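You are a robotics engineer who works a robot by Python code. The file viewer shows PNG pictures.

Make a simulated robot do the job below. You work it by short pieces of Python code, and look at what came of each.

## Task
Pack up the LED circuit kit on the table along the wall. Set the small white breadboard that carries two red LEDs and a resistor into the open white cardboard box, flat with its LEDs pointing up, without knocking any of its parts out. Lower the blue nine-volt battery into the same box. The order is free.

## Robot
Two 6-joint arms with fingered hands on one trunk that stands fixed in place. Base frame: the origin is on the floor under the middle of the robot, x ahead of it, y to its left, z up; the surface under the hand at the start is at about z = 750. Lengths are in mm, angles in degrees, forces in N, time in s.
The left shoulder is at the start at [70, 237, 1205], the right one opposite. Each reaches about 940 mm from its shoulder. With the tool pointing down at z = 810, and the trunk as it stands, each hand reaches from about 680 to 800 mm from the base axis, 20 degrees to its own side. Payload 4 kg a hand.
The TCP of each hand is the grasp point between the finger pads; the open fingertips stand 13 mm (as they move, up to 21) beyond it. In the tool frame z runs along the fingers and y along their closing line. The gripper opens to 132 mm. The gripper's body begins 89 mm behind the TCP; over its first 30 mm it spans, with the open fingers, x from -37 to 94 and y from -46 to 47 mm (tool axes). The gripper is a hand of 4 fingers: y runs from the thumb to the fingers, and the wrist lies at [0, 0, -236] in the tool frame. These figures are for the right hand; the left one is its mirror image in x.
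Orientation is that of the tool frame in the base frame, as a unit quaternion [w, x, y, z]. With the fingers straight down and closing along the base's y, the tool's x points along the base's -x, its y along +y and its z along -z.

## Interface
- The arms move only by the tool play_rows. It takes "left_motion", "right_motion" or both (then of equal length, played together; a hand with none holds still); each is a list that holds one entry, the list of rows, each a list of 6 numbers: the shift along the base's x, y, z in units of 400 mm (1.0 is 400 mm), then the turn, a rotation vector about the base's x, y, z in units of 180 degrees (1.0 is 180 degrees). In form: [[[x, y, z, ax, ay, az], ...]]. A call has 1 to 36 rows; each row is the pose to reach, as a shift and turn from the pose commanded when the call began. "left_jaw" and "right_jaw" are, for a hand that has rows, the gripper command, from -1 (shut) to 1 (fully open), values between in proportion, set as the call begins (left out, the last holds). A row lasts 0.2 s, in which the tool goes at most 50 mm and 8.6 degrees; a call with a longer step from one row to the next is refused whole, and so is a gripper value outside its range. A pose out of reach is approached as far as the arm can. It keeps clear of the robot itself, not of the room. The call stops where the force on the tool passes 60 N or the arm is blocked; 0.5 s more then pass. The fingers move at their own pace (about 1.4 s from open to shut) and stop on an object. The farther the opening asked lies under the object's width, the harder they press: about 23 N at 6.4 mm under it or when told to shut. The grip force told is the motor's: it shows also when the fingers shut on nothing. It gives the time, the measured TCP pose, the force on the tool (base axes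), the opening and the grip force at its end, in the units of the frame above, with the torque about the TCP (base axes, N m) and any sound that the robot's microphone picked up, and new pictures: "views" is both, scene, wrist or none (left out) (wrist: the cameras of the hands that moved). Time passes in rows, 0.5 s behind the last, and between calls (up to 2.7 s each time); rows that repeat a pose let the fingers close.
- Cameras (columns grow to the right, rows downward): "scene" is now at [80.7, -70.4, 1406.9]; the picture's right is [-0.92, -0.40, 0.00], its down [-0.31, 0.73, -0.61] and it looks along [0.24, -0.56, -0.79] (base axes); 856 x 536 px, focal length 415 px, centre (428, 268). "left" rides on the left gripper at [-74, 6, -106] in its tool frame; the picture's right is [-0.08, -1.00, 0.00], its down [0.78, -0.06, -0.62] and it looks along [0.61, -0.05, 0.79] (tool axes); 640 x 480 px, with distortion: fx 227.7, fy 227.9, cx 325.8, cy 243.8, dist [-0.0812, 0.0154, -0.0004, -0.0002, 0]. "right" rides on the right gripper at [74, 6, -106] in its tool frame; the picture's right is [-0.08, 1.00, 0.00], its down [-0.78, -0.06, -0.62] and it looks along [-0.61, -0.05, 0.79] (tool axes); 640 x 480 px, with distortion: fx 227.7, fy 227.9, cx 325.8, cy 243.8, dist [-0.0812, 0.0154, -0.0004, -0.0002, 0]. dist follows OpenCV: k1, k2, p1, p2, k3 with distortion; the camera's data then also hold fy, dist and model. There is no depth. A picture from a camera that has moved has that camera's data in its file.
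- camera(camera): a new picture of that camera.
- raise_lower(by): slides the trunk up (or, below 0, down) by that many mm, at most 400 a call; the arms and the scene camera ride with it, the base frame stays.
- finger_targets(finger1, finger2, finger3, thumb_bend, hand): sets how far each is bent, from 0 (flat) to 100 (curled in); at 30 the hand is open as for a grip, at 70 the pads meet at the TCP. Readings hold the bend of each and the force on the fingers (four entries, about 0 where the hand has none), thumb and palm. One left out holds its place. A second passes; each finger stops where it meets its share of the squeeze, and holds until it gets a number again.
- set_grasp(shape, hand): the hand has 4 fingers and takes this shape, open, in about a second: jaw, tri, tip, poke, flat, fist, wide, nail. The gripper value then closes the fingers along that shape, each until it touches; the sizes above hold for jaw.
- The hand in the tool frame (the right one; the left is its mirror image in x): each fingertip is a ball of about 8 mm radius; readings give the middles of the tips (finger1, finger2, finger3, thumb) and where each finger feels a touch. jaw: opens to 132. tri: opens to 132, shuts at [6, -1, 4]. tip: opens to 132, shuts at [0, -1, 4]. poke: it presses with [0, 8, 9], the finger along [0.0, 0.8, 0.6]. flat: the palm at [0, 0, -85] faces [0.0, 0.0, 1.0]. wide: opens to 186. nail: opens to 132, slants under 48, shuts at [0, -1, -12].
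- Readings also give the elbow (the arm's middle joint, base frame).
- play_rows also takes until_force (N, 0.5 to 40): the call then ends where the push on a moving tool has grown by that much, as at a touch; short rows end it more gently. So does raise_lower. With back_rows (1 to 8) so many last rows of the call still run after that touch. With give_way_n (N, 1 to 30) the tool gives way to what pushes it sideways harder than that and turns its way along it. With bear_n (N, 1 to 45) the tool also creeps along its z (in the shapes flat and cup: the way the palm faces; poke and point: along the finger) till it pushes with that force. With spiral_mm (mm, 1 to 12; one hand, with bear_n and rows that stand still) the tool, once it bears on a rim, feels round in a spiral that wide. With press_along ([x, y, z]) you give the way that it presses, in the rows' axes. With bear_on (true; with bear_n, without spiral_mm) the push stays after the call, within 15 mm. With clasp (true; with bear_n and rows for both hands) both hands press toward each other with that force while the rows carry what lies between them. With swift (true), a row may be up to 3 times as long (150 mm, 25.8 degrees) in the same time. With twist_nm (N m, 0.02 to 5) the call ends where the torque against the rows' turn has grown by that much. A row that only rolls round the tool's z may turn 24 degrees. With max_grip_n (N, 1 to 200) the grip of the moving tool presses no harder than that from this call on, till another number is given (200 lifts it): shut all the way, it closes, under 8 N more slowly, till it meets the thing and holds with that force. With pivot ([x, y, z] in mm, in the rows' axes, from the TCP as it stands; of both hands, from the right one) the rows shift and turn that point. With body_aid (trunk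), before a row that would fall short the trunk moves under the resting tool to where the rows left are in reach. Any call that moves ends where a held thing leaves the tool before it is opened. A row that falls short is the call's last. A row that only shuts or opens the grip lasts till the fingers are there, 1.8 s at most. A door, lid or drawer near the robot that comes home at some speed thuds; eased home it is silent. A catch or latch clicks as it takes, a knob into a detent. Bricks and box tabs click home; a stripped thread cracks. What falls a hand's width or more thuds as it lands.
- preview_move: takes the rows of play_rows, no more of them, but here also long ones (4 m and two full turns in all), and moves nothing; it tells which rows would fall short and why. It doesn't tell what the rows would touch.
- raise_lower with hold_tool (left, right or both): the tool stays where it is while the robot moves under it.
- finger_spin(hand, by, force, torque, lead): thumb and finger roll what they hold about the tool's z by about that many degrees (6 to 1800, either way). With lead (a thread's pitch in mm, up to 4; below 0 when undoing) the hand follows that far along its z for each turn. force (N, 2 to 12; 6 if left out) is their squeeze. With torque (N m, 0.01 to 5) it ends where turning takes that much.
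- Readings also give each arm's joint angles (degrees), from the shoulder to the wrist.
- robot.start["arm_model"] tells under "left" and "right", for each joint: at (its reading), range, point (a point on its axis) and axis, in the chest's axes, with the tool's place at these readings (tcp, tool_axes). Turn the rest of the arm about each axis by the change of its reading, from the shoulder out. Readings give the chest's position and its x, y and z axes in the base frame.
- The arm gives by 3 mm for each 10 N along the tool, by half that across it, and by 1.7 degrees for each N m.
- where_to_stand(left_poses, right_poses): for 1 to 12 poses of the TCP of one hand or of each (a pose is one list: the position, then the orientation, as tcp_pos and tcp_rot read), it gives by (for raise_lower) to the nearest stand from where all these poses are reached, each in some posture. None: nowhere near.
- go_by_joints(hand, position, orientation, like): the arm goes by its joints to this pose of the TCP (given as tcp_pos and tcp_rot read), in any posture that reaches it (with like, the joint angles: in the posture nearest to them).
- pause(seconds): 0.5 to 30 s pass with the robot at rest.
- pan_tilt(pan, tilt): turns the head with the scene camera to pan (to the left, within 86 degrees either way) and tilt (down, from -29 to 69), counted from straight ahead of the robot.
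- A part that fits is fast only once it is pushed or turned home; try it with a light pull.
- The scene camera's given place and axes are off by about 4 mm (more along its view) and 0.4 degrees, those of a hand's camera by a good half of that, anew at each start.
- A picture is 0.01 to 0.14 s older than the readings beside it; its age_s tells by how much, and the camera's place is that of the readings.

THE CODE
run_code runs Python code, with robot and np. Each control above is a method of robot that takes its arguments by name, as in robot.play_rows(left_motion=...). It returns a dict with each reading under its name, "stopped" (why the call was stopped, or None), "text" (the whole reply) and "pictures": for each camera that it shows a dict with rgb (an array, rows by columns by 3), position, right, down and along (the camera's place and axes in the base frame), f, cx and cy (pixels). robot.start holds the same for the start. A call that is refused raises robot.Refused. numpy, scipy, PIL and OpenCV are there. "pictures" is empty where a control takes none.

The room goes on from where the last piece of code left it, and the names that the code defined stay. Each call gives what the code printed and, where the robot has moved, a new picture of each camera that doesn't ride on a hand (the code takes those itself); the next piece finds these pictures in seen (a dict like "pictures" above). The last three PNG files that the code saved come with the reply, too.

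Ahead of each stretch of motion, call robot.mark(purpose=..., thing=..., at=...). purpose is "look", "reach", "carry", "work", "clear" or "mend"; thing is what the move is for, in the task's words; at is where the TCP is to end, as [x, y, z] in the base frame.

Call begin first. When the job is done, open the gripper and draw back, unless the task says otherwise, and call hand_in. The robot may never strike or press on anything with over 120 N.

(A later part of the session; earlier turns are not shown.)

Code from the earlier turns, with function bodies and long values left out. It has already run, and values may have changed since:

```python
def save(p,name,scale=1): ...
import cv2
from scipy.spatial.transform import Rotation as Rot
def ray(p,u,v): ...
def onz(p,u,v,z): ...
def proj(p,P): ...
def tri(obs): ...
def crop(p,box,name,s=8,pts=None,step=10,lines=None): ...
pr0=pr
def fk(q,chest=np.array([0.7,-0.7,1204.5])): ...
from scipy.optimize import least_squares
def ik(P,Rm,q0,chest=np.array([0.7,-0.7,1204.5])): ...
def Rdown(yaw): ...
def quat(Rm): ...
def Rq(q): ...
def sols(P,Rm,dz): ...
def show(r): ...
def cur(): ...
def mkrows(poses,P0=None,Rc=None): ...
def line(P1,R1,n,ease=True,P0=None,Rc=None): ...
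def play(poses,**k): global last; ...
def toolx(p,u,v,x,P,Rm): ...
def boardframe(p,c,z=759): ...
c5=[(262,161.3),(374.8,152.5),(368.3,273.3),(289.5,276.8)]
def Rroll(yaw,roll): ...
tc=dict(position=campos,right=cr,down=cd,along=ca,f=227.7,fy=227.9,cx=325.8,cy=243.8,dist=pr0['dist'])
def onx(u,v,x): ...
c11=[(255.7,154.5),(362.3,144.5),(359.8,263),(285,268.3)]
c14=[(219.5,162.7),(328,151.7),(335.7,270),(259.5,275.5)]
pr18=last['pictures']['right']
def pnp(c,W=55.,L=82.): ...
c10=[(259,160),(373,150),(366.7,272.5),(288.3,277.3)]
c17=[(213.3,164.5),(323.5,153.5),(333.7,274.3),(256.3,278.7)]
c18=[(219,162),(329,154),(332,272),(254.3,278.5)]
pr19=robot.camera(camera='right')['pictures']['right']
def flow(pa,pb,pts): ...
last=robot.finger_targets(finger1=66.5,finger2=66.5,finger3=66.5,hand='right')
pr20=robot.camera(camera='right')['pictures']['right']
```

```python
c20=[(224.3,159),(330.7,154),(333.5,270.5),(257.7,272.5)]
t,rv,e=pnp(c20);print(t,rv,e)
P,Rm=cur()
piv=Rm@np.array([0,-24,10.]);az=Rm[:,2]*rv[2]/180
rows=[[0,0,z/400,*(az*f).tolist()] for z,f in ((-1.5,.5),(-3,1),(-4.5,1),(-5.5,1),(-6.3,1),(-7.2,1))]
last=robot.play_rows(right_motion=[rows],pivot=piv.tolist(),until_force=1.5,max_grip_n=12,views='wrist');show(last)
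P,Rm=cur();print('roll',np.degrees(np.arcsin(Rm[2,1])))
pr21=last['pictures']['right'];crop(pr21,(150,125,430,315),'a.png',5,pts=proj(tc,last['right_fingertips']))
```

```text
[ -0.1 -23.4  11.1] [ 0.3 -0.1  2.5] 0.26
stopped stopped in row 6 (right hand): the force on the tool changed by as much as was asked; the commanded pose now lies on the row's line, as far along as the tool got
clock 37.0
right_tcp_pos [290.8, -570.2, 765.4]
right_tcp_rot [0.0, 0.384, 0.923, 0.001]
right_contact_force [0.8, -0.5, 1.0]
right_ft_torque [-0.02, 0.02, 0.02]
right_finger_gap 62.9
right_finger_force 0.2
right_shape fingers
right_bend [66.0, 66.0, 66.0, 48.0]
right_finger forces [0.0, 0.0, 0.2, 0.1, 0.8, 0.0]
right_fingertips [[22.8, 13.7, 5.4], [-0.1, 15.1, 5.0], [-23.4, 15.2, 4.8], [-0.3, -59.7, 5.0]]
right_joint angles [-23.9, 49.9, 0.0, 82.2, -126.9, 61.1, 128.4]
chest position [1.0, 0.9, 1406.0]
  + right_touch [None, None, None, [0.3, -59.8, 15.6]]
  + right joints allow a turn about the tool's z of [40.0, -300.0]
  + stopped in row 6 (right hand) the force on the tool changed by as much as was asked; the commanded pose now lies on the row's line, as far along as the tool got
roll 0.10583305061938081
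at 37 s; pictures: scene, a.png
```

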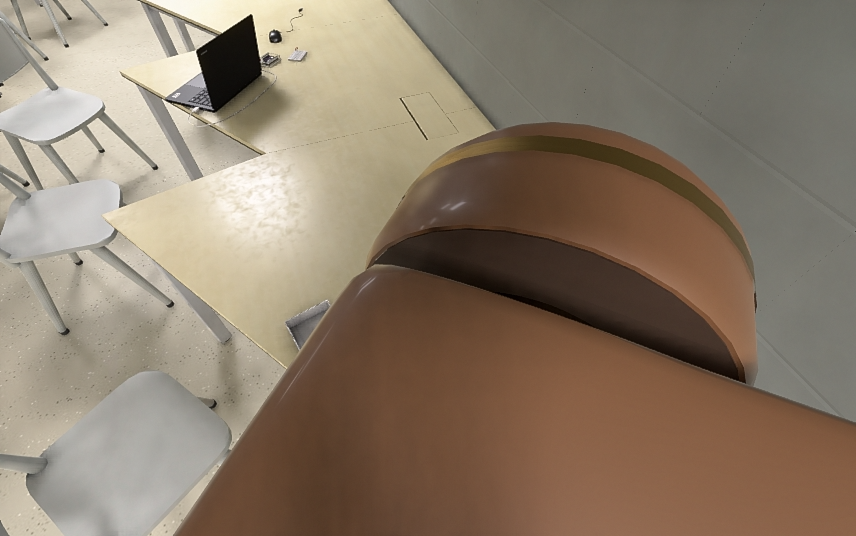

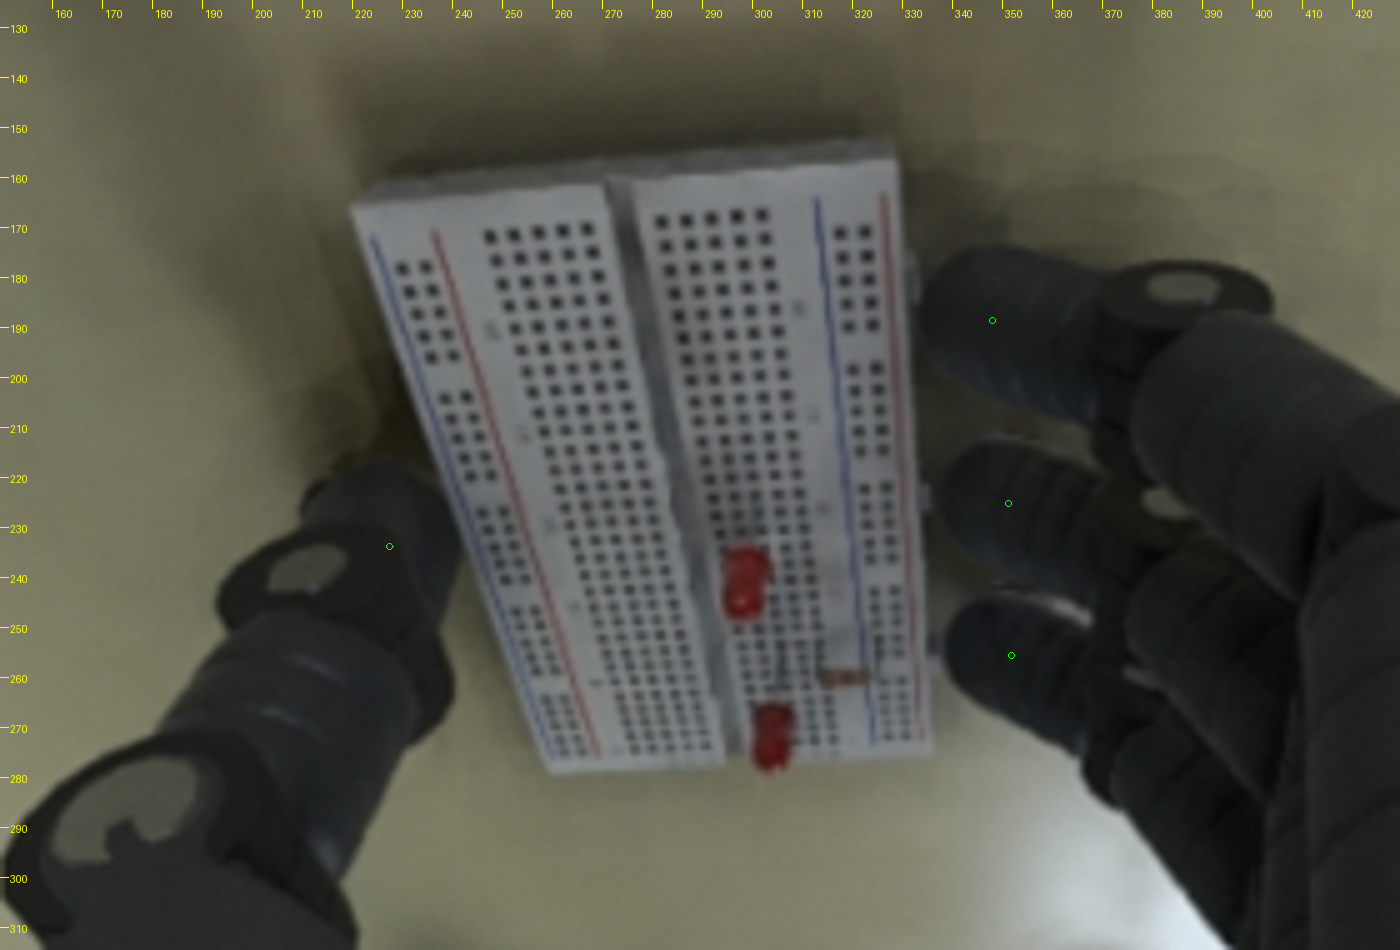

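```python
last=robot.finger_targets(finger1=70.5,finger2=70.5,finger3=70.5,hand='right');show(last)
P,Rm=cur()
piv=Rm@np.array([0,-60,15.]);ax=Rm[:,0]
rows=[[0,0,0,*(ax*a/180).tolist()] for a in (0.2,0.4,0.6,0.6,0.6)]
last=robot.play_rows(right_motion=[rows],pivot=piv.tolist(),bear_n=10);show(last)
P,Rm=cur();print('roll',np.degrees(np.arcsin(Rm[2,1])))
```

```text
stopped None
clock 38.2
right_tcp_pos [290.9, -570.1, 765.2]
right_tcp_rot [0.0, 0.384, 0.923, 0.001]
right_contact_force [0.2, -0.2, 0.6]
right_ft_torque [-0.06, 0.01, 0.01]
right_finger_gap 58.5
right_finger_force 4.3
right_shape fingers
right_bend [70.0, 70.0, 70.0, 48.0]
right_finger forces [1.4, 0.7, 1.6, 0.0, 3.7, 0.1]
right_fingertips [[23.0, 6.8, 5.2], [0.9, 6.9, 4.7], [-22.8, 6.8, 5.3], [0.0, -63.2, 5.2]]
right_joint angles [-23.9, 49.9, 0.0, 82.2, -126.8, 61.1, 128.3]
chest position [1.1, 1.0, 1406.0]
  + left_mean force [0.1, 0.24, -0.07]
  + right_mean force [0.56, 0.4, 1.48]
  + right_touch [[23.0, 0.6, 5.5], [0.4, -0.1, 6.5], [-23.2, 0.9, 5.7], [-0.4, -55.6, 5.8]]
stopped None
clock 39.7
right_tcp_pos [290.9, -569.9, 764.0]
right_tcp_rot [-0.003, 0.385, 0.923, -0.004]
right_contact_force [-2.4, -0.8, 8.9]
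right_ft_torque [-0.06, -0.02, 0.0]
right_finger_gap 60.3
right_finger_force 5.9
right_shape fingers
right_bend [69.0, 70.0, 70.0, 48.0]
right_finger forces [2.8, 4.0, 3.1, 0.0, 1.4, 0.0]
right_fingertips [[23.0, 9.2, 5.3], [-0.5, 8.9, 4.9], [-23.2, 9.1, 5.6], [-0.4, -62.4, 5.0]]
right_joint angles [-23.3, 49.4, 0.0, 81.8, -127.9, 62.0, 128.3]
chest position [-0.9, 1.1, 1405.8]
  + left_mean force [-0.17, 0.17, 0.04]
  + right_mean force [-2.99, -1.92, 10.38]
  + right_touch [[22.6, 7.3, 13.1], [-0.3, 5.8, 13.1], [-22.4, 6.7, 12.6], [0.5, -55.7, 6.5]]
  + right joints allow a turn about the tool's z of [40.0, -300.0]
roll -0.5553345781867551
at 40 s; pictures: scene
```

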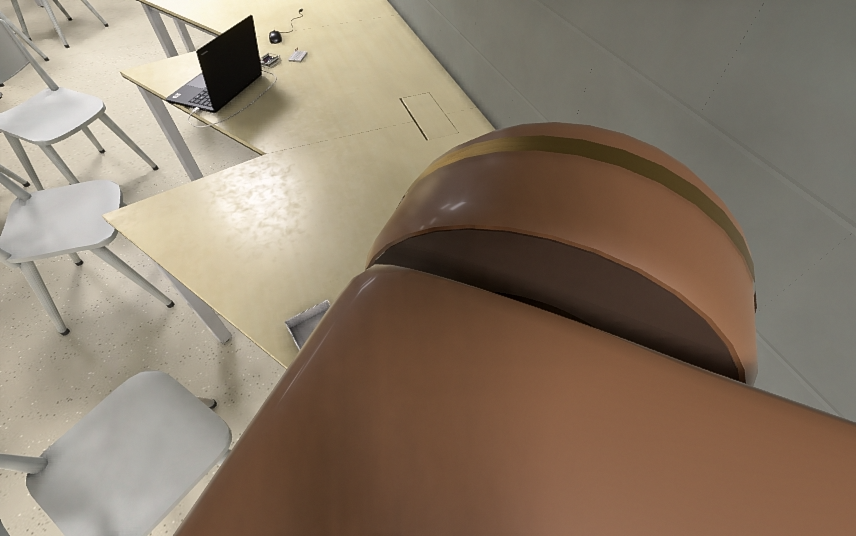

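```python
P,Rm=cur()
piv=Rm@np.array([0,8,14.]);ax=Rm[:,0]
rows=[[0,0,0,*(-ax*a/180).tolist()] for a in (0.4,0.7)]
last=robot.play_rows(right_motion=[rows],pivot=piv.tolist());show(last)
last=robot.finger_targets(thumb_bend=55,hand='right');show(last)
P,Rm=cur();print('roll',np.degrees(np.arcsin(Rm[2,1])))
pr22=robot.camera(camera='right')['pictures']['right'];crop(pr22,(150,125,430,315),'a.png',5,pts=proj(tc,last['right_fingertips']))
```

```text
stopped None
clock 40.5
right_tcp_pos [291.5, -569.9, 765.1]
right_tcp_rot [0.002, 0.383, 0.924, -0.001]
right_contact_force [-1.4, -1.0, 11.3]
right_ft_torque [0.04, -0.02, 0.01]
right_finger_gap 61.9
right_finger_force 7.2
right_shape fingers
right_bend [68.0, 70.0, 68.0, 48.0]
right_finger forces [2.7, 6.9, 3.2, 0.0, 2.5, 0.0]
right_fingertips [[22.8, 11.4, 5.0], [0.3, 6.9, 4.8], [-23.4, 10.1, 6.1], [-0.4, -62.4, 5.0]]
right_joint angles [-23.6, 49.6, 0.0, 82.0, -127.4, 61.2, 128.1]
chest position [-1.1, 1.6, 1405.9]
  + right_touch [[23.7, 9.3, 14.8], [2.0, 4.3, 10.6], [-21.7, 8.9, 15.2], [-0.9, -54.9, 6.2]]
  + right joints allow a turn about the tool's z of [40.0, -300.0]
stopped None
clock 41.4
right_tcp_pos [290.2, -570.0, 765.4]
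right_tcp_rot [0.002, 0.383, 0.924, -0.002]
right_contact_force [-3.6, -1.4, 13.3]
right_ft_torque [0.01, -0.03, 0.03]
right_finger_gap 58.9
right_finger_force 13.7
right_shape fingers
right_bend [67.0, 68.0, 67.0, 48.0]
right_finger forces [3.6, 10.2, 4.7, 0.1, 7.3, 0.1]
right_fingertips [[22.6, 12.3, 5.6], [-0.2, 10.2, 6.8], [-23.1, 11.8, 6.4], [-0.6, -58.3, 6.6]]
right_joint angles [-23.7, 49.7, 0.0, 82.0, -127.4, 61.2, 128.2]
chest position [-1.2, 1.6, 1405.9]
  + left_mean force [-0.28, 0.02, 0.1]
  + right_mean force [-2.75, -0.95, 12.28]
  + right_touch [[24.5, 11.5, 15.4], [-0.2, 6.0, 10.6], [-21.5, 10.0, 13.9], [0.6, -51.0, 7.0]]
roll -0.12392954487084681
at 41 s; pictures: scene, a.png
```

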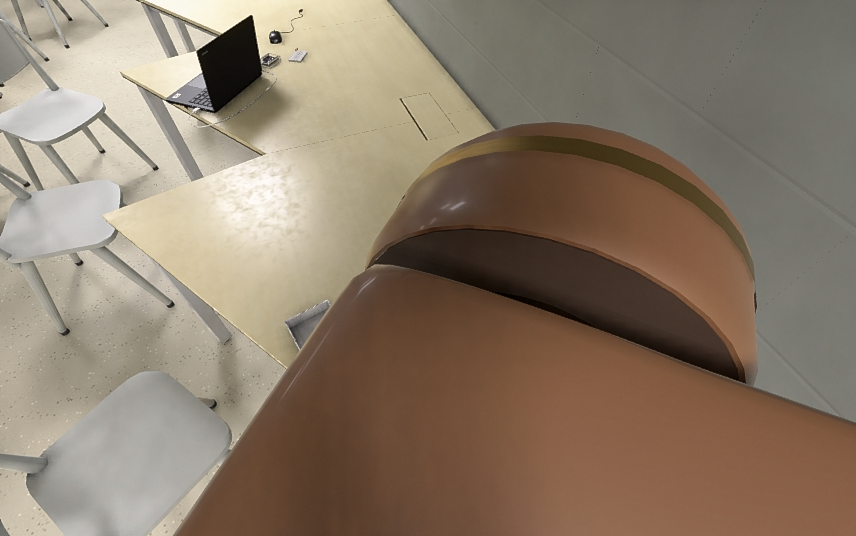

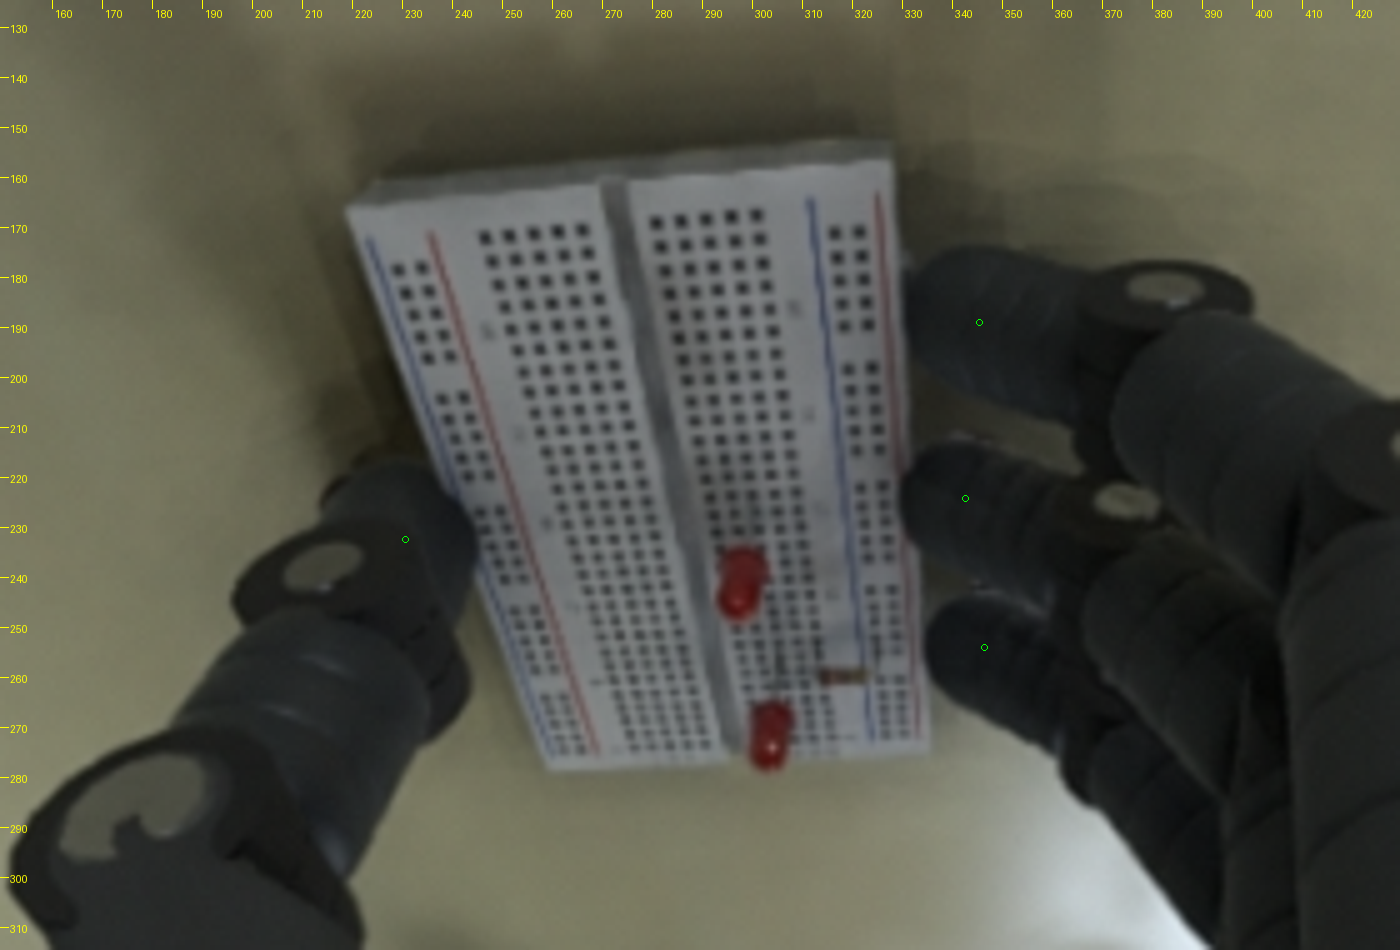

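```python
c22=[(218.3,166),(328,156.5),(335.7,275),(258.7,278.7)];print(pnp(c22))
last=robot.play_rows(right_motion=[[[0,0,z/400,0,0,0] for z in (0.8,1.6,2.4,3.2,3.8,3.8)]],views='wrist');show(last)
P,Rm=cur();print('roll',np.degrees(np.arcsin(Rm[2,1])))
pr23=last['pictures']['right'];crop(pr23,(150,125,430,315),'a.png',5,pts=proj(tc,last['right_fingertips']))
```

```text
(array([ -0.6, -23.4,   5.7]), array([0.2, 0.5, 0.4]), 0.16)
stopped None
clock 43.0
right_tcp_pos [291.0, -569.8, 765.8]
right_tcp_rot [0.002, 0.383, 0.924, -0.001]
right_contact_force [-1.4, -1.0, 4.1]
right_ft_torque [0.07, -0.02, 0.01]
right_finger_gap 60.3
right_finger_force 6.0
right_shape fingers
right_bend [65.0, 67.0, 65.0, 51.0]
right_finger forces [1.9, 4.8, 1.8, 0.0, 4.6, 0.0]
right_fingertips [[22.7, 15.8, 7.2], [0.0, 13.0, 7.1], [-23.0, 14.9, 6.3], [0.1, -56.6, 6.1]]
right_joint angles [-24.1, 50.1, 0.0, 82.4, -127.1, 61.1, 128.5]
chest position [-0.4, 0.6, 1405.8]
  + right_touch [[23.7, 15.7, 15.7], [-0.2, 8.6, 9.0], [-21.3, 14.4, 16.5], [-0.3, -49.2, 6.0]]
  + right joints allow a turn about the tool's z of [40.0, -300.0]
roll -0.018096961055478165
at 43 s; pictures: scene, a.png
```

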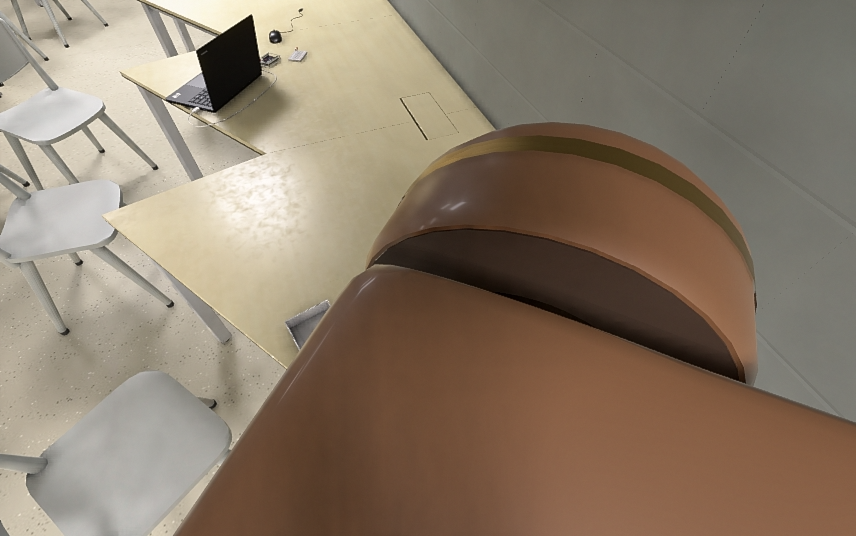

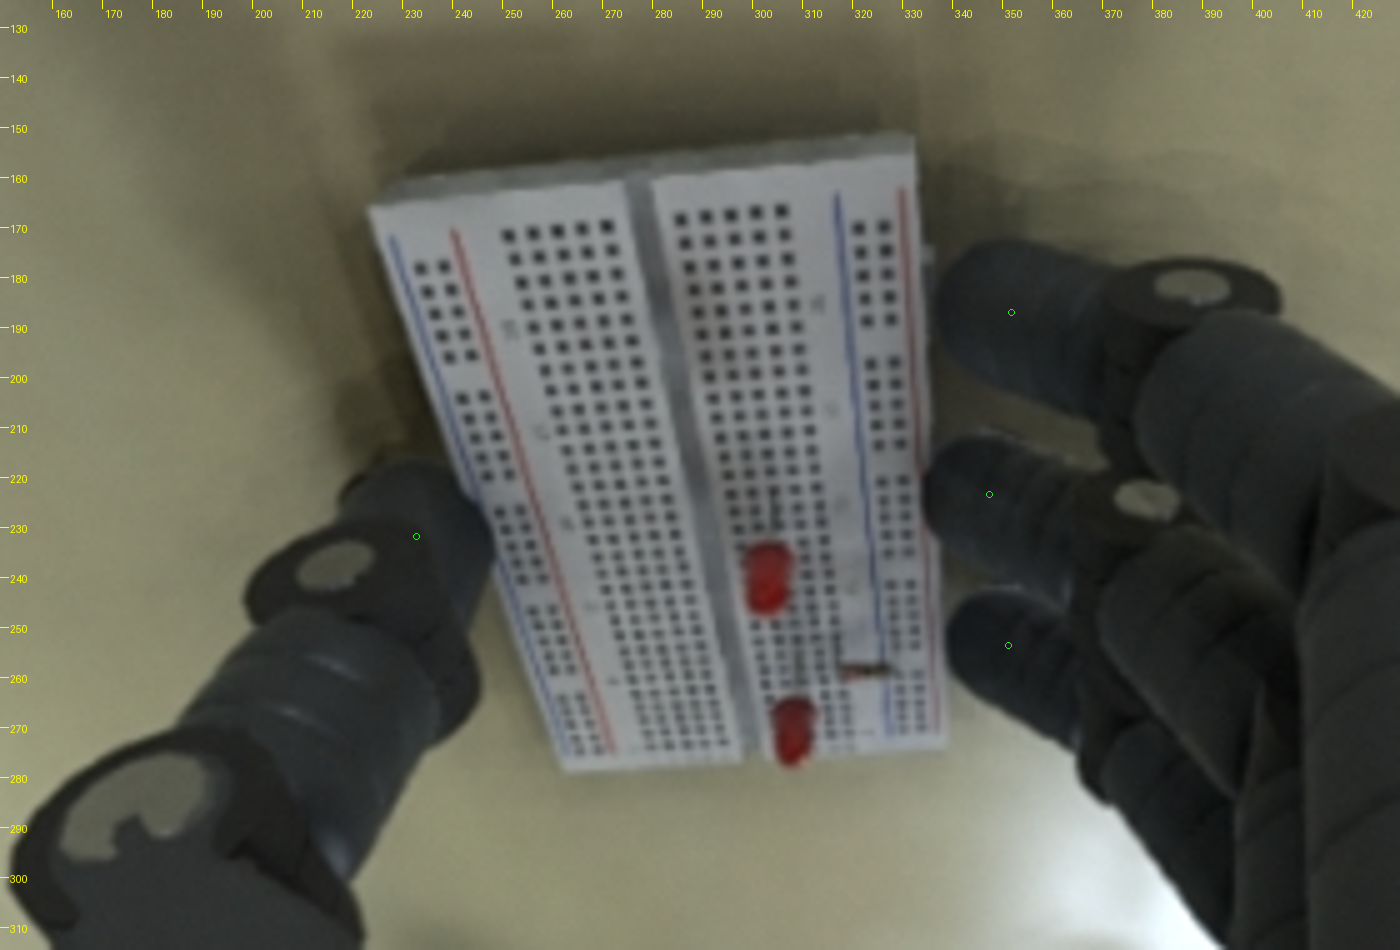

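```python
last=robot.play_rows(right_motion=[[[0,0,z/400,0,0,0] for z in (0.8,1.6)]]);show(last)
last=robot.finger_targets(finger1=70,finger2=70,finger3=70,hand='right');show(last)
P,Rm=cur();print('roll',np.degrees(np.arcsin(Rm[2,1])))
pr24=robot.camera(camera='right')['pictures']['right'];crop(pr24,(150,125,430,315),'a.png',5,pts=proj(tc,last['right_fingertips']))
```

```text
stopped None
clock 43.9
right_tcp_pos [292.1, -569.3, 767.3]
right_tcp_rot [0.001, 0.383, 0.924, -0.001]
right_contact_force [-0.6, -0.4, 2.5]
right_ft_torque [0.02, -0.02, 0.02]
right_finger_gap 61.3
right_finger_force 5.0
right_shape fingers
right_bend [64.0, 66.0, 65.0, 51.0]
right_finger forces [0.9, 4.2, 0.9, 0.1, 4.3, 0.0]
right_fingertips [[23.6, 16.8, 7.9], [0.0, 13.0, 7.1], [-23.1, 16.1, 6.3], [0.1, -56.6, 6.1]]
right_joint angles [-24.0, 50.1, 0.0, 82.5, -127.0, 61.2, 128.6]
chest position [1.4, 0.7, 1405.6]
  + right_touch [[24.0, 15.1, 16.1], [0.1, 6.9, 7.4], [-21.8, 14.9, 15.5], [0.3, -47.5, 5.8]]
  + right joints allow a turn about the tool's z of [40.0, -300.0]
stopped None
clock 44.8
right_tcp_pos [292.0, -569.1, 766.8]
right_tcp_rot [0.001, 0.384, 0.923, 0.001]
right_contact_force [0.9, 0.7, 1.0]
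right_ft_torque [0.03, 0.01, 0.0]
right_finger_gap 58.5
right_finger_force 7.1
right_shape fingers
right_bend [66.0, 67.0, 67.0, 48.0]
right_finger forces [1.9, 4.0, 1.6, 0.0, 6.4, 0.0]
right_fingertips [[22.6, 13.0, 7.0], [0.0, 12.0, 7.1], [-22.4, 13.3, 7.1], [0.1, -56.6, 6.1]]
right_joint angles [-24.0, 50.0, 0.0, 82.4, -127.0, 61.2, 128.6]
chest position [1.5, 0.7, 1405.6]
  + left_mean force [-0.01, 0.11, 0.14]
  + right_mean force [0.23, 0.01, 0.99]
  + right_touch [[22.7, 8.0, 10.8], [-1.3, 5.1, 7.5], [-23.1, 6.4, 7.2], [0.1, -48.7, 5.7]]
roll 0.14986320456572425
at 45 s; pictures: scene, a.png
```

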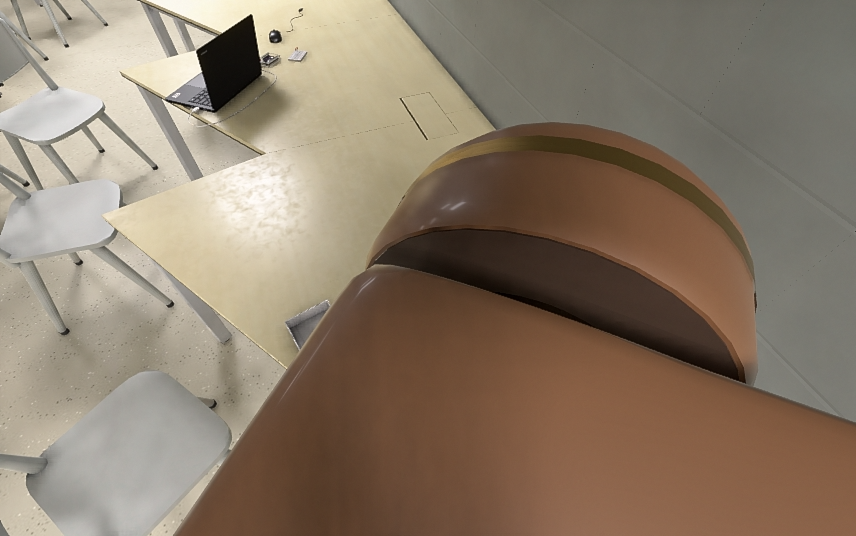

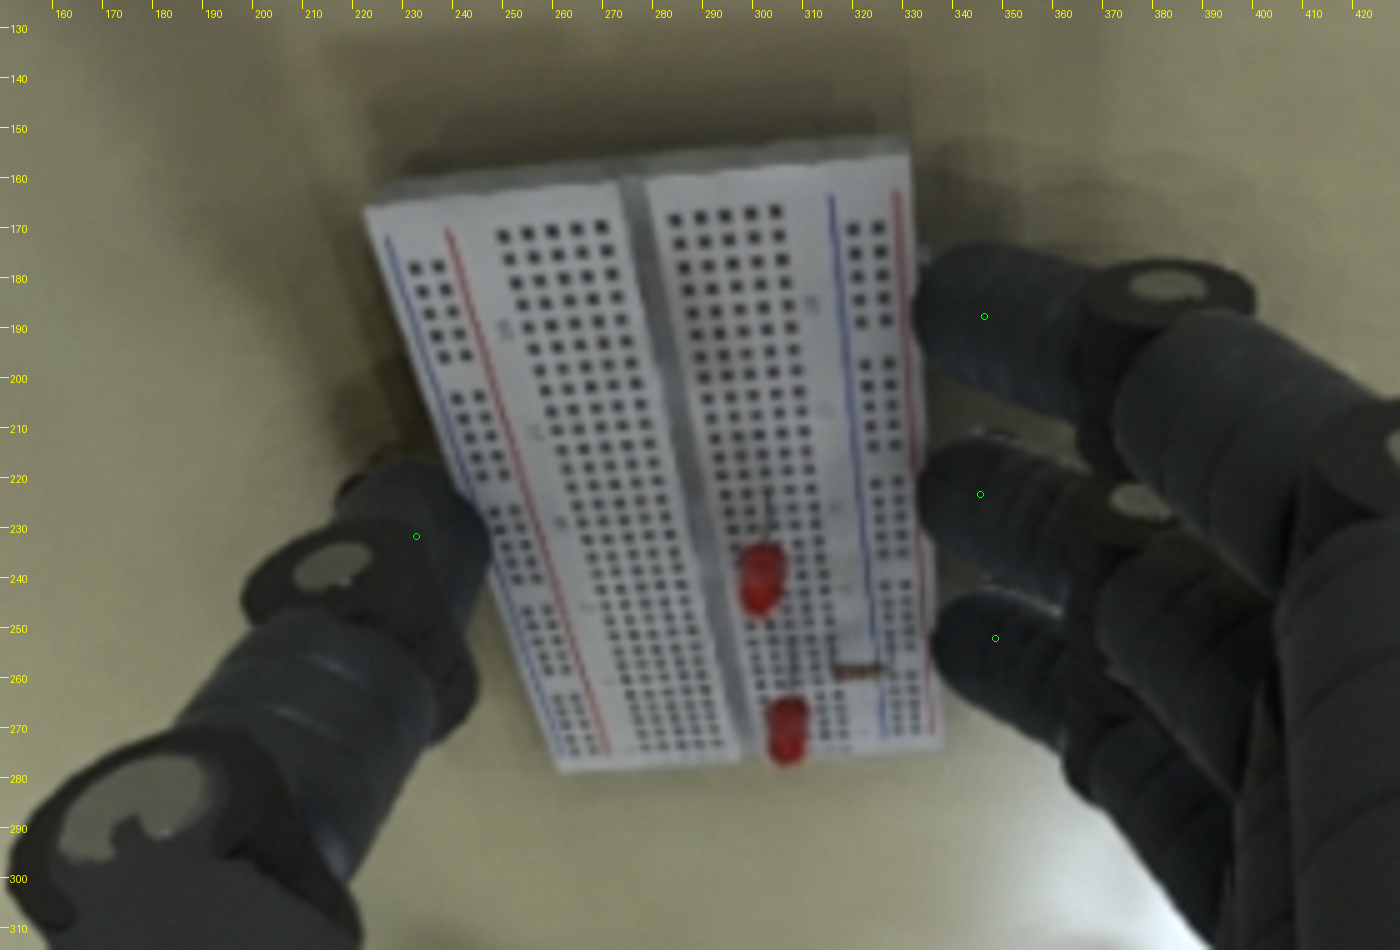

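```python
robot.mark(purpose='carry',thing='breadboard',at=[465,-378,768])
last=robot.play_rows(right_motion=[[[0,0,z/400,0,0,0] for z in (1,2.5,4.5,6.5,8)]],views='wrist');show(last)
pr25=last['pictures']['right'];crop(pr25,(150,125,430,315),'a.png',5,pts=proj(tc,last['right_fingertips']))
fp=[(232,175),(322,168),(265,272),(307,270),(302,240),(278,167)]
print(flow(pr24,pr25,fp))
```

```text
stopped None
clock 46.4
right_tcp_pos [289.7, -570.8, 773.3]
right_tcp_rot [0.001, 0.384, 0.923, 0.0]
right_contact_force [0.4, 0.2, -1.1]
right_ft_torque [0.01, 0.01, 0.02]
right_finger_gap 58.5
right_finger_force 6.2
right_shape fingers
right_bend [66.0, 67.0, 67.0, 48.0]
right_finger forces [1.0, 3.7, 1.4, 0.0, 6.4, 0.0]
right_fingertips [[22.6, 13.0, 7.0], [0.0, 12.0, 7.1], [-22.4, 13.3, 7.1], [0.1, -56.6, 6.1]]
right_joint angles [-25.2, 51.5, 0.0, 83.9, -126.1, 61.0, 129.7]
chest position [1.6, 0.5, 1405.6]
  + right_touch [[22.8, 6.4, 7.1], [0.6, 6.0, 7.3], [-23.1, 6.3, 6.1], [0.6, -49.3, 5.8]]
  + right joints allow a turn about the tool's z of [40.0, -300.0]
[[0.20000000298023224, -0.1899999976158142], [-0.1899999976158142, -0.3799999952316284], [-0.05000000074505806, 0.3100000023841858], [-0.05999999865889549, 0.07999999821186066], [-0.009999999776482582, -0.07999999821186066], [0.0, -0.44999998807907104]]
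at 46 s; pictures: scene, a.png
```

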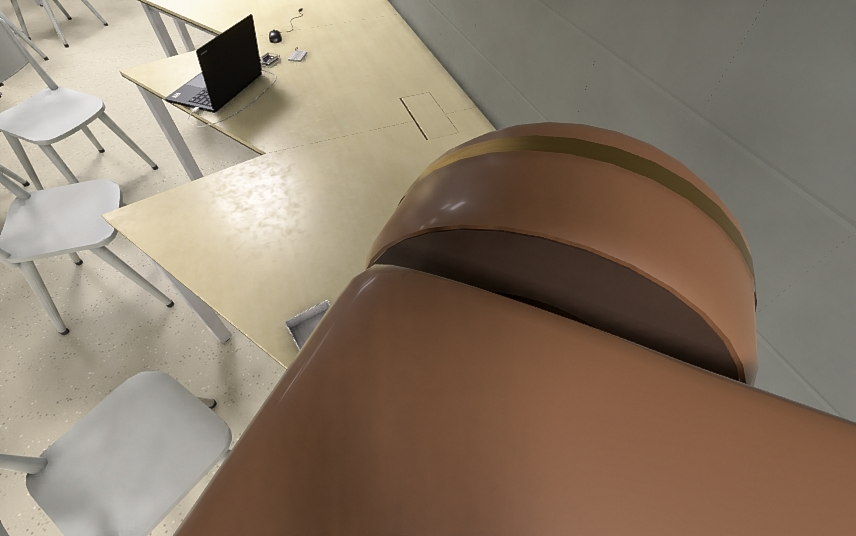

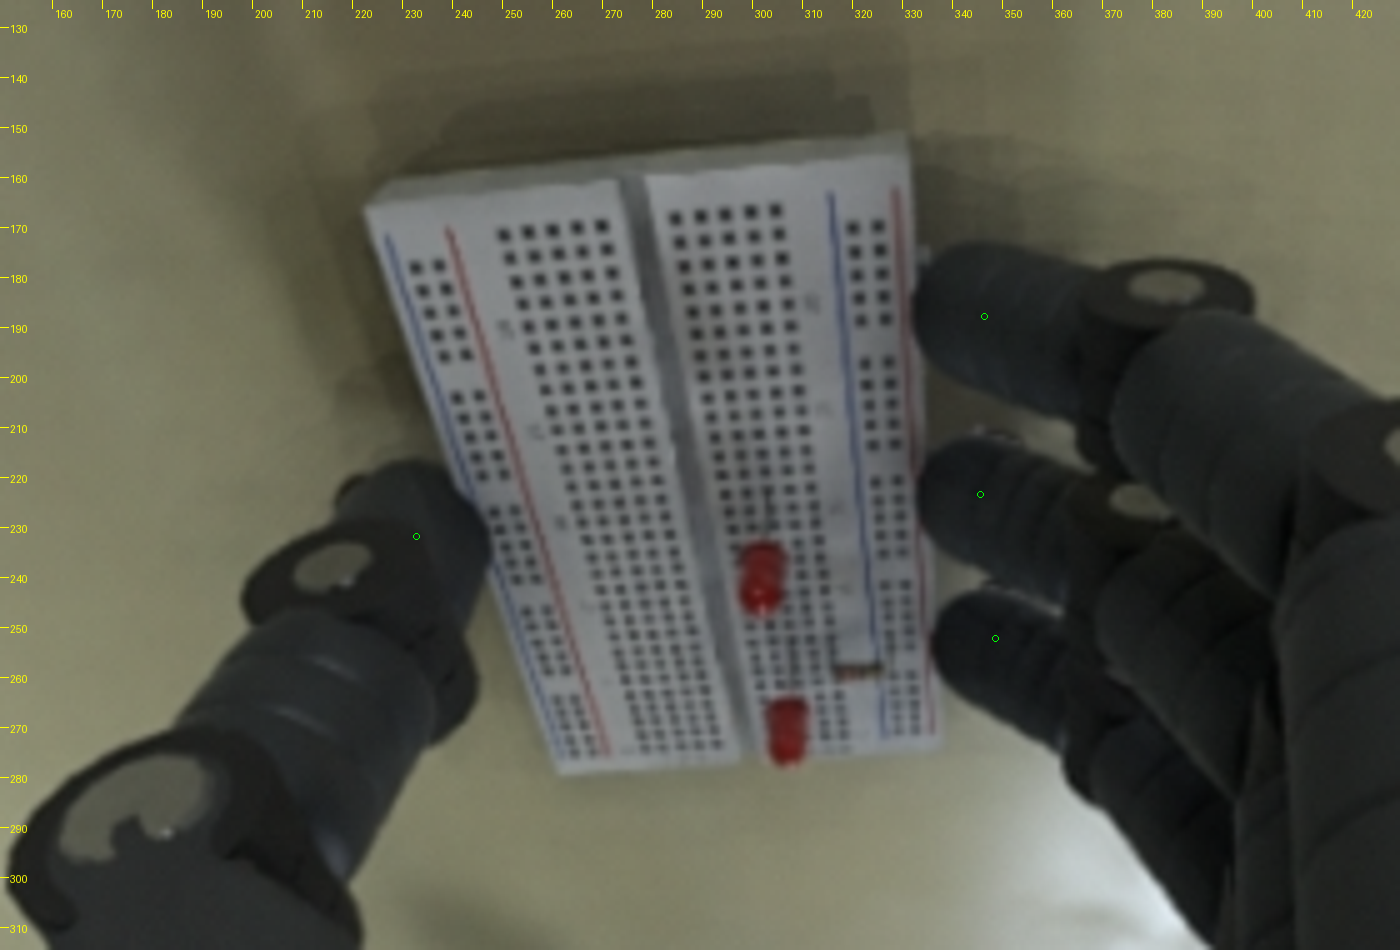

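```python
c25=[(221.8,165.8),(331.5,155.3),(338,274.5),(260.7,279.3)];tb,rvb,e=pnp(c25);print(tb,rvb,e)
box=np.array([onz(pr0,*q,787) for q in [(355.3,118.5),(406.5,154),(358,221),(311.5,199)]]);bc=box.mean(0)
d=box[2]+box[3]-box[0]-box[1];e_=box[1]+box[2]-box[0]-box[3];byaw=(np.degrees(np.arctan2(d[1],d[0]))+np.degrees(np.arctan2(e_[1],e_[0]))-90)/2
print(box,bc,byaw)
P,Rm=cur();yaw0=np.degrees(np.arctan2(Rm[1,1],Rm[0,1]))-90;yaw1=byaw+90;print(yaw0,yaw1)
def sm(t): t=np.clip(t,0,1);return 3*t*t-2*t**3
P1=np.array([bc[0]-2.5,bc[1]+1.6,820.]);N=22;poses=[]
for i in range(1,N+1):
    t=i/N;s_=sm(t)
    p=P+(P1-P)*s_;p[2]=P[2]+(826-P[2])*sm(t/0.5)-(826-P1[2])*sm((t-.6)/.4)
    poses.append((p,Rdown(yaw0+(yaw1-yaw0)*(.3*t+.7*s_))))
qq=last['right_joint angles']
for p,R_ in poses[::3]+poses[-1:]:
    qq,e,pts=ik(p,R_,qq,np.array(last['chest position']));print(p,qq,round(e,1))
print(robot.preview_move(right_motion=[mkrows(poses)])['text'])
carry=poses
```

```text
[ -0.7 -21.7   6.1] [ 1.6 -0.2  0.4] 0.25
[[ 378.8 -385.5  787. ]
 [ 439.6 -298.4  787. ]
 [ 569.  -380.8  787. ]
 [ 512.5 -469.6  787. ]] [ 474.9 -383.6  787. ] -33.00006584732682
-45.17796709856535 56.99993415267318
[ 290.8 -569.7  774.5] [ -25.5   51.8    0.    84.1 -125.8   61.   128.1] 0.0
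[ 305.6 -554.3  789.1] [ -24.6   52.     0.    87.6 -127.1   64.   121.3] 0.0
[ 333.4 -525.6  810.2] [ -21.1   50.2    0.    92.2 -130.4   70.3  110.1] 0.0
[ 368.6 -489.2  824.8] [ -14.5   44.3    0.    94.6 -136.4   78.8   93.6] 0.0
[ 405.7 -450.9  826. ] [  -7.1   35.6    0.    93.5 -144.6   85.8   73.7] 0.0
[ 439.1 -416.4  824.6] [  -0.9   28.     0.    91.  -152.    89.9   54.9] 0.0
[ 463.2 -391.5  821.6] [   3.2   22.8    0.    88.1 -157.2   91.5   40.1] 0.0
[ 472.4 -382.   820. ] [   4.8   20.9    0.    86.8 -159.2   91.8   31.9] 0.0
[ 472.4 -382.   820. ] [   4.8   20.9    0.    86.8 -159.2   91.8   31.9] 0.0
every row is in reach
right fingertips at the last pose, as now bent (base frame): [[450.0, -393.0, 814.0], [463.0, -374.0, 814.0], [475.0, -355.0, 813.0], [520.0, -412.0, 814.0]]
at 46 s; pictures: scene
```

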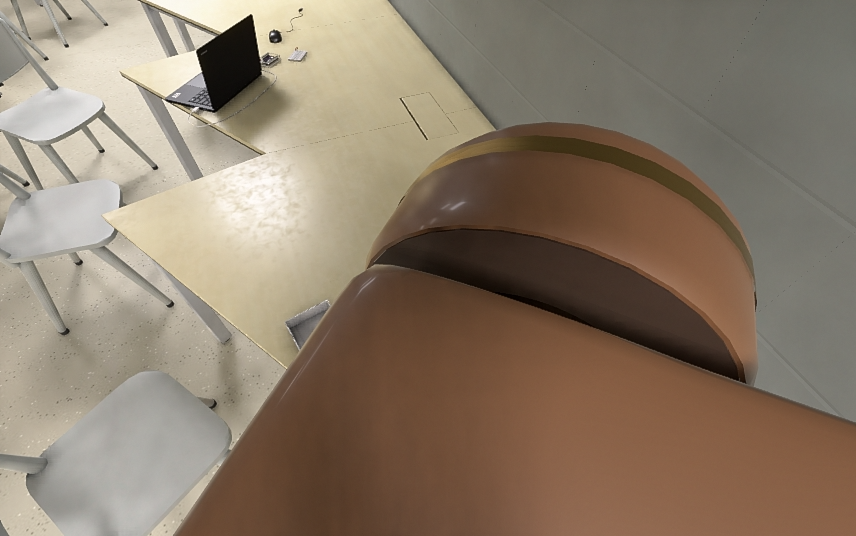

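```python
robot.mark(purpose='carry',thing='breadboard',at=[472,-382,768])
r=play(carry,views='wrist')
pr26=r['pictures']['right'];save(pr26,'r26.png',2)
print(flow(pr25,pr26,fp))
```

```text
stopped None
clock 51.3
right_tcp_pos [473.8, -381.5, 820.4]
right_tcp_rot [-0.005, -0.476, 0.879, 0.003]
right_contact_force [-0.6, -0.1, -0.1]
right_ft_torque [-0.02, 0.0, 0.01]
right_finger_gap 58.5
right_finger_force 6.4
right_shape fingers
right_bend [66.0, 67.0, 67.0, 48.0]
right_finger forces [0.9, 4.1, 1.3, 0.0, 6.3, 0.0]
right_fingertips [[22.6, 13.0, 7.0], [0.0, 12.0, 7.1], [-22.4, 13.3, 7.1], [0.1, -56.6, 6.1]]
right_joint angles [5.6, 20.5, 0.0, 86.1, -159.5, 92.3, 31.7]
chest position [1.5, 0.6, 1405.6]
  + right_touch [[22.5, 6.3, 8.7], [0.3, 6.2, 8.6], [-22.5, 5.6, 7.2], [-0.4, -48.5, 6.3]]
  + right joints allow a turn about the tool's z of [140.0, -200.0]
[[-1.2999999523162842, -4.159999847412109], [74.8499984741211, -30.309999465942383], [-5.5, -16.420000076293945], [0.03999999910593033, -0.6499999761581421], [0.07000000029802322, -0.49000000953674316], [-14.9399995803833, -40.310001373291016]]
at 51 s; pictures: scene, r26.png
```

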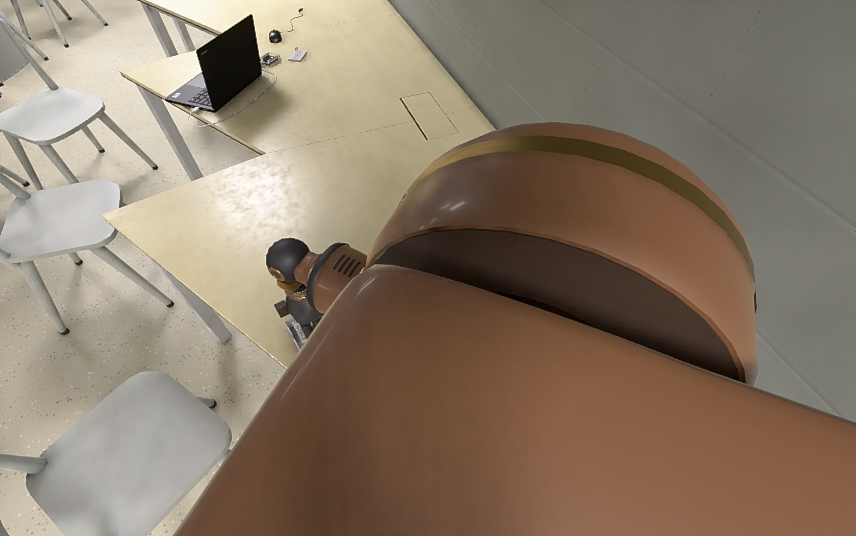

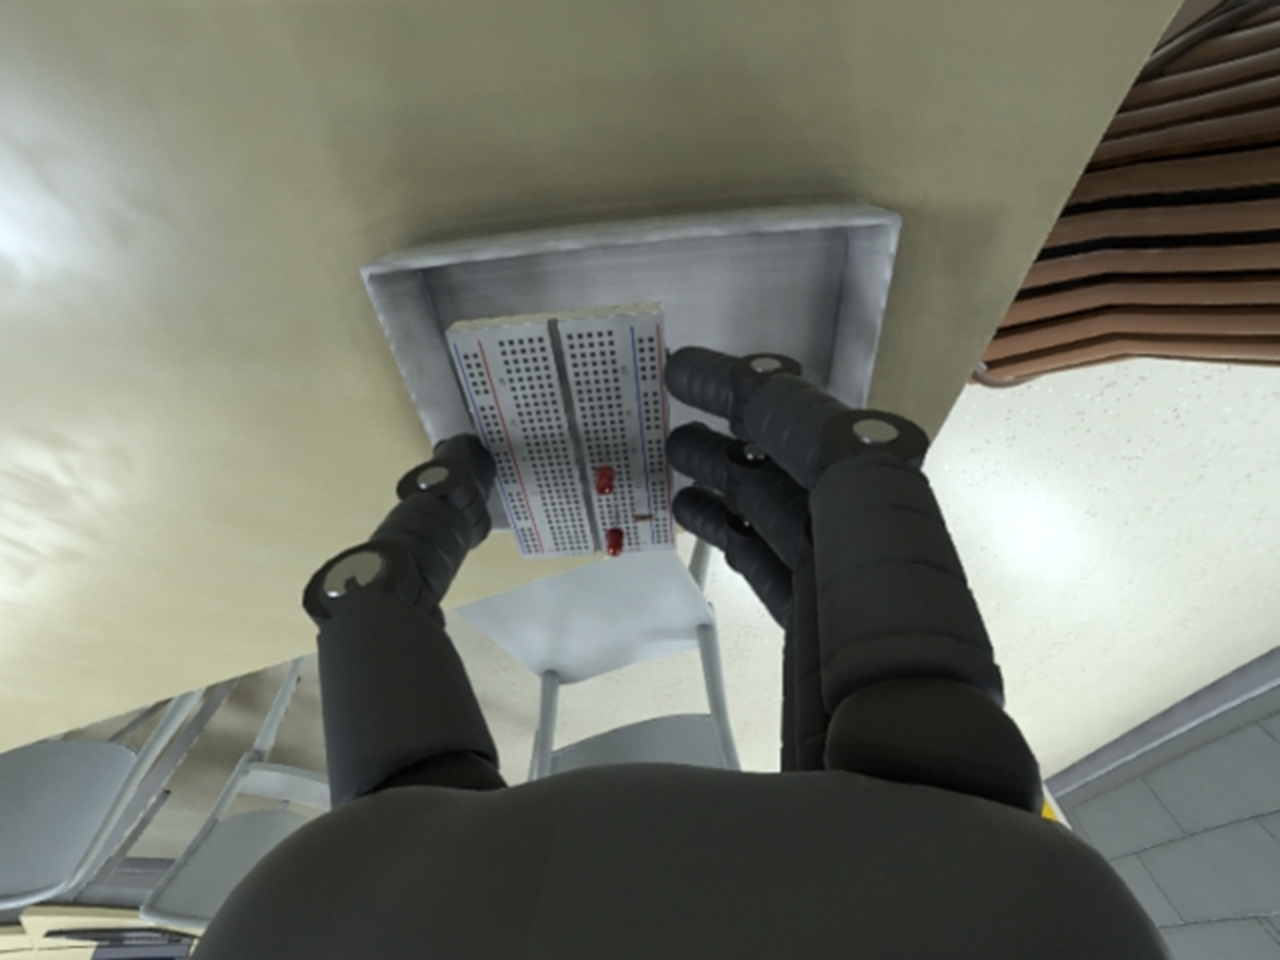

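```python
P,Rm=cur()
crop(pr26,(170,90,470,290),'a.png',5,lines=[proj(pr26,np.vstack([np.linspace(box[i],box[(i+1)%4],10) for i in range(4)]))])
crop(pr26,(170,90,470,290),'b.png',5)
```

```text
at 51 s; pictures: a.png, b.png
```

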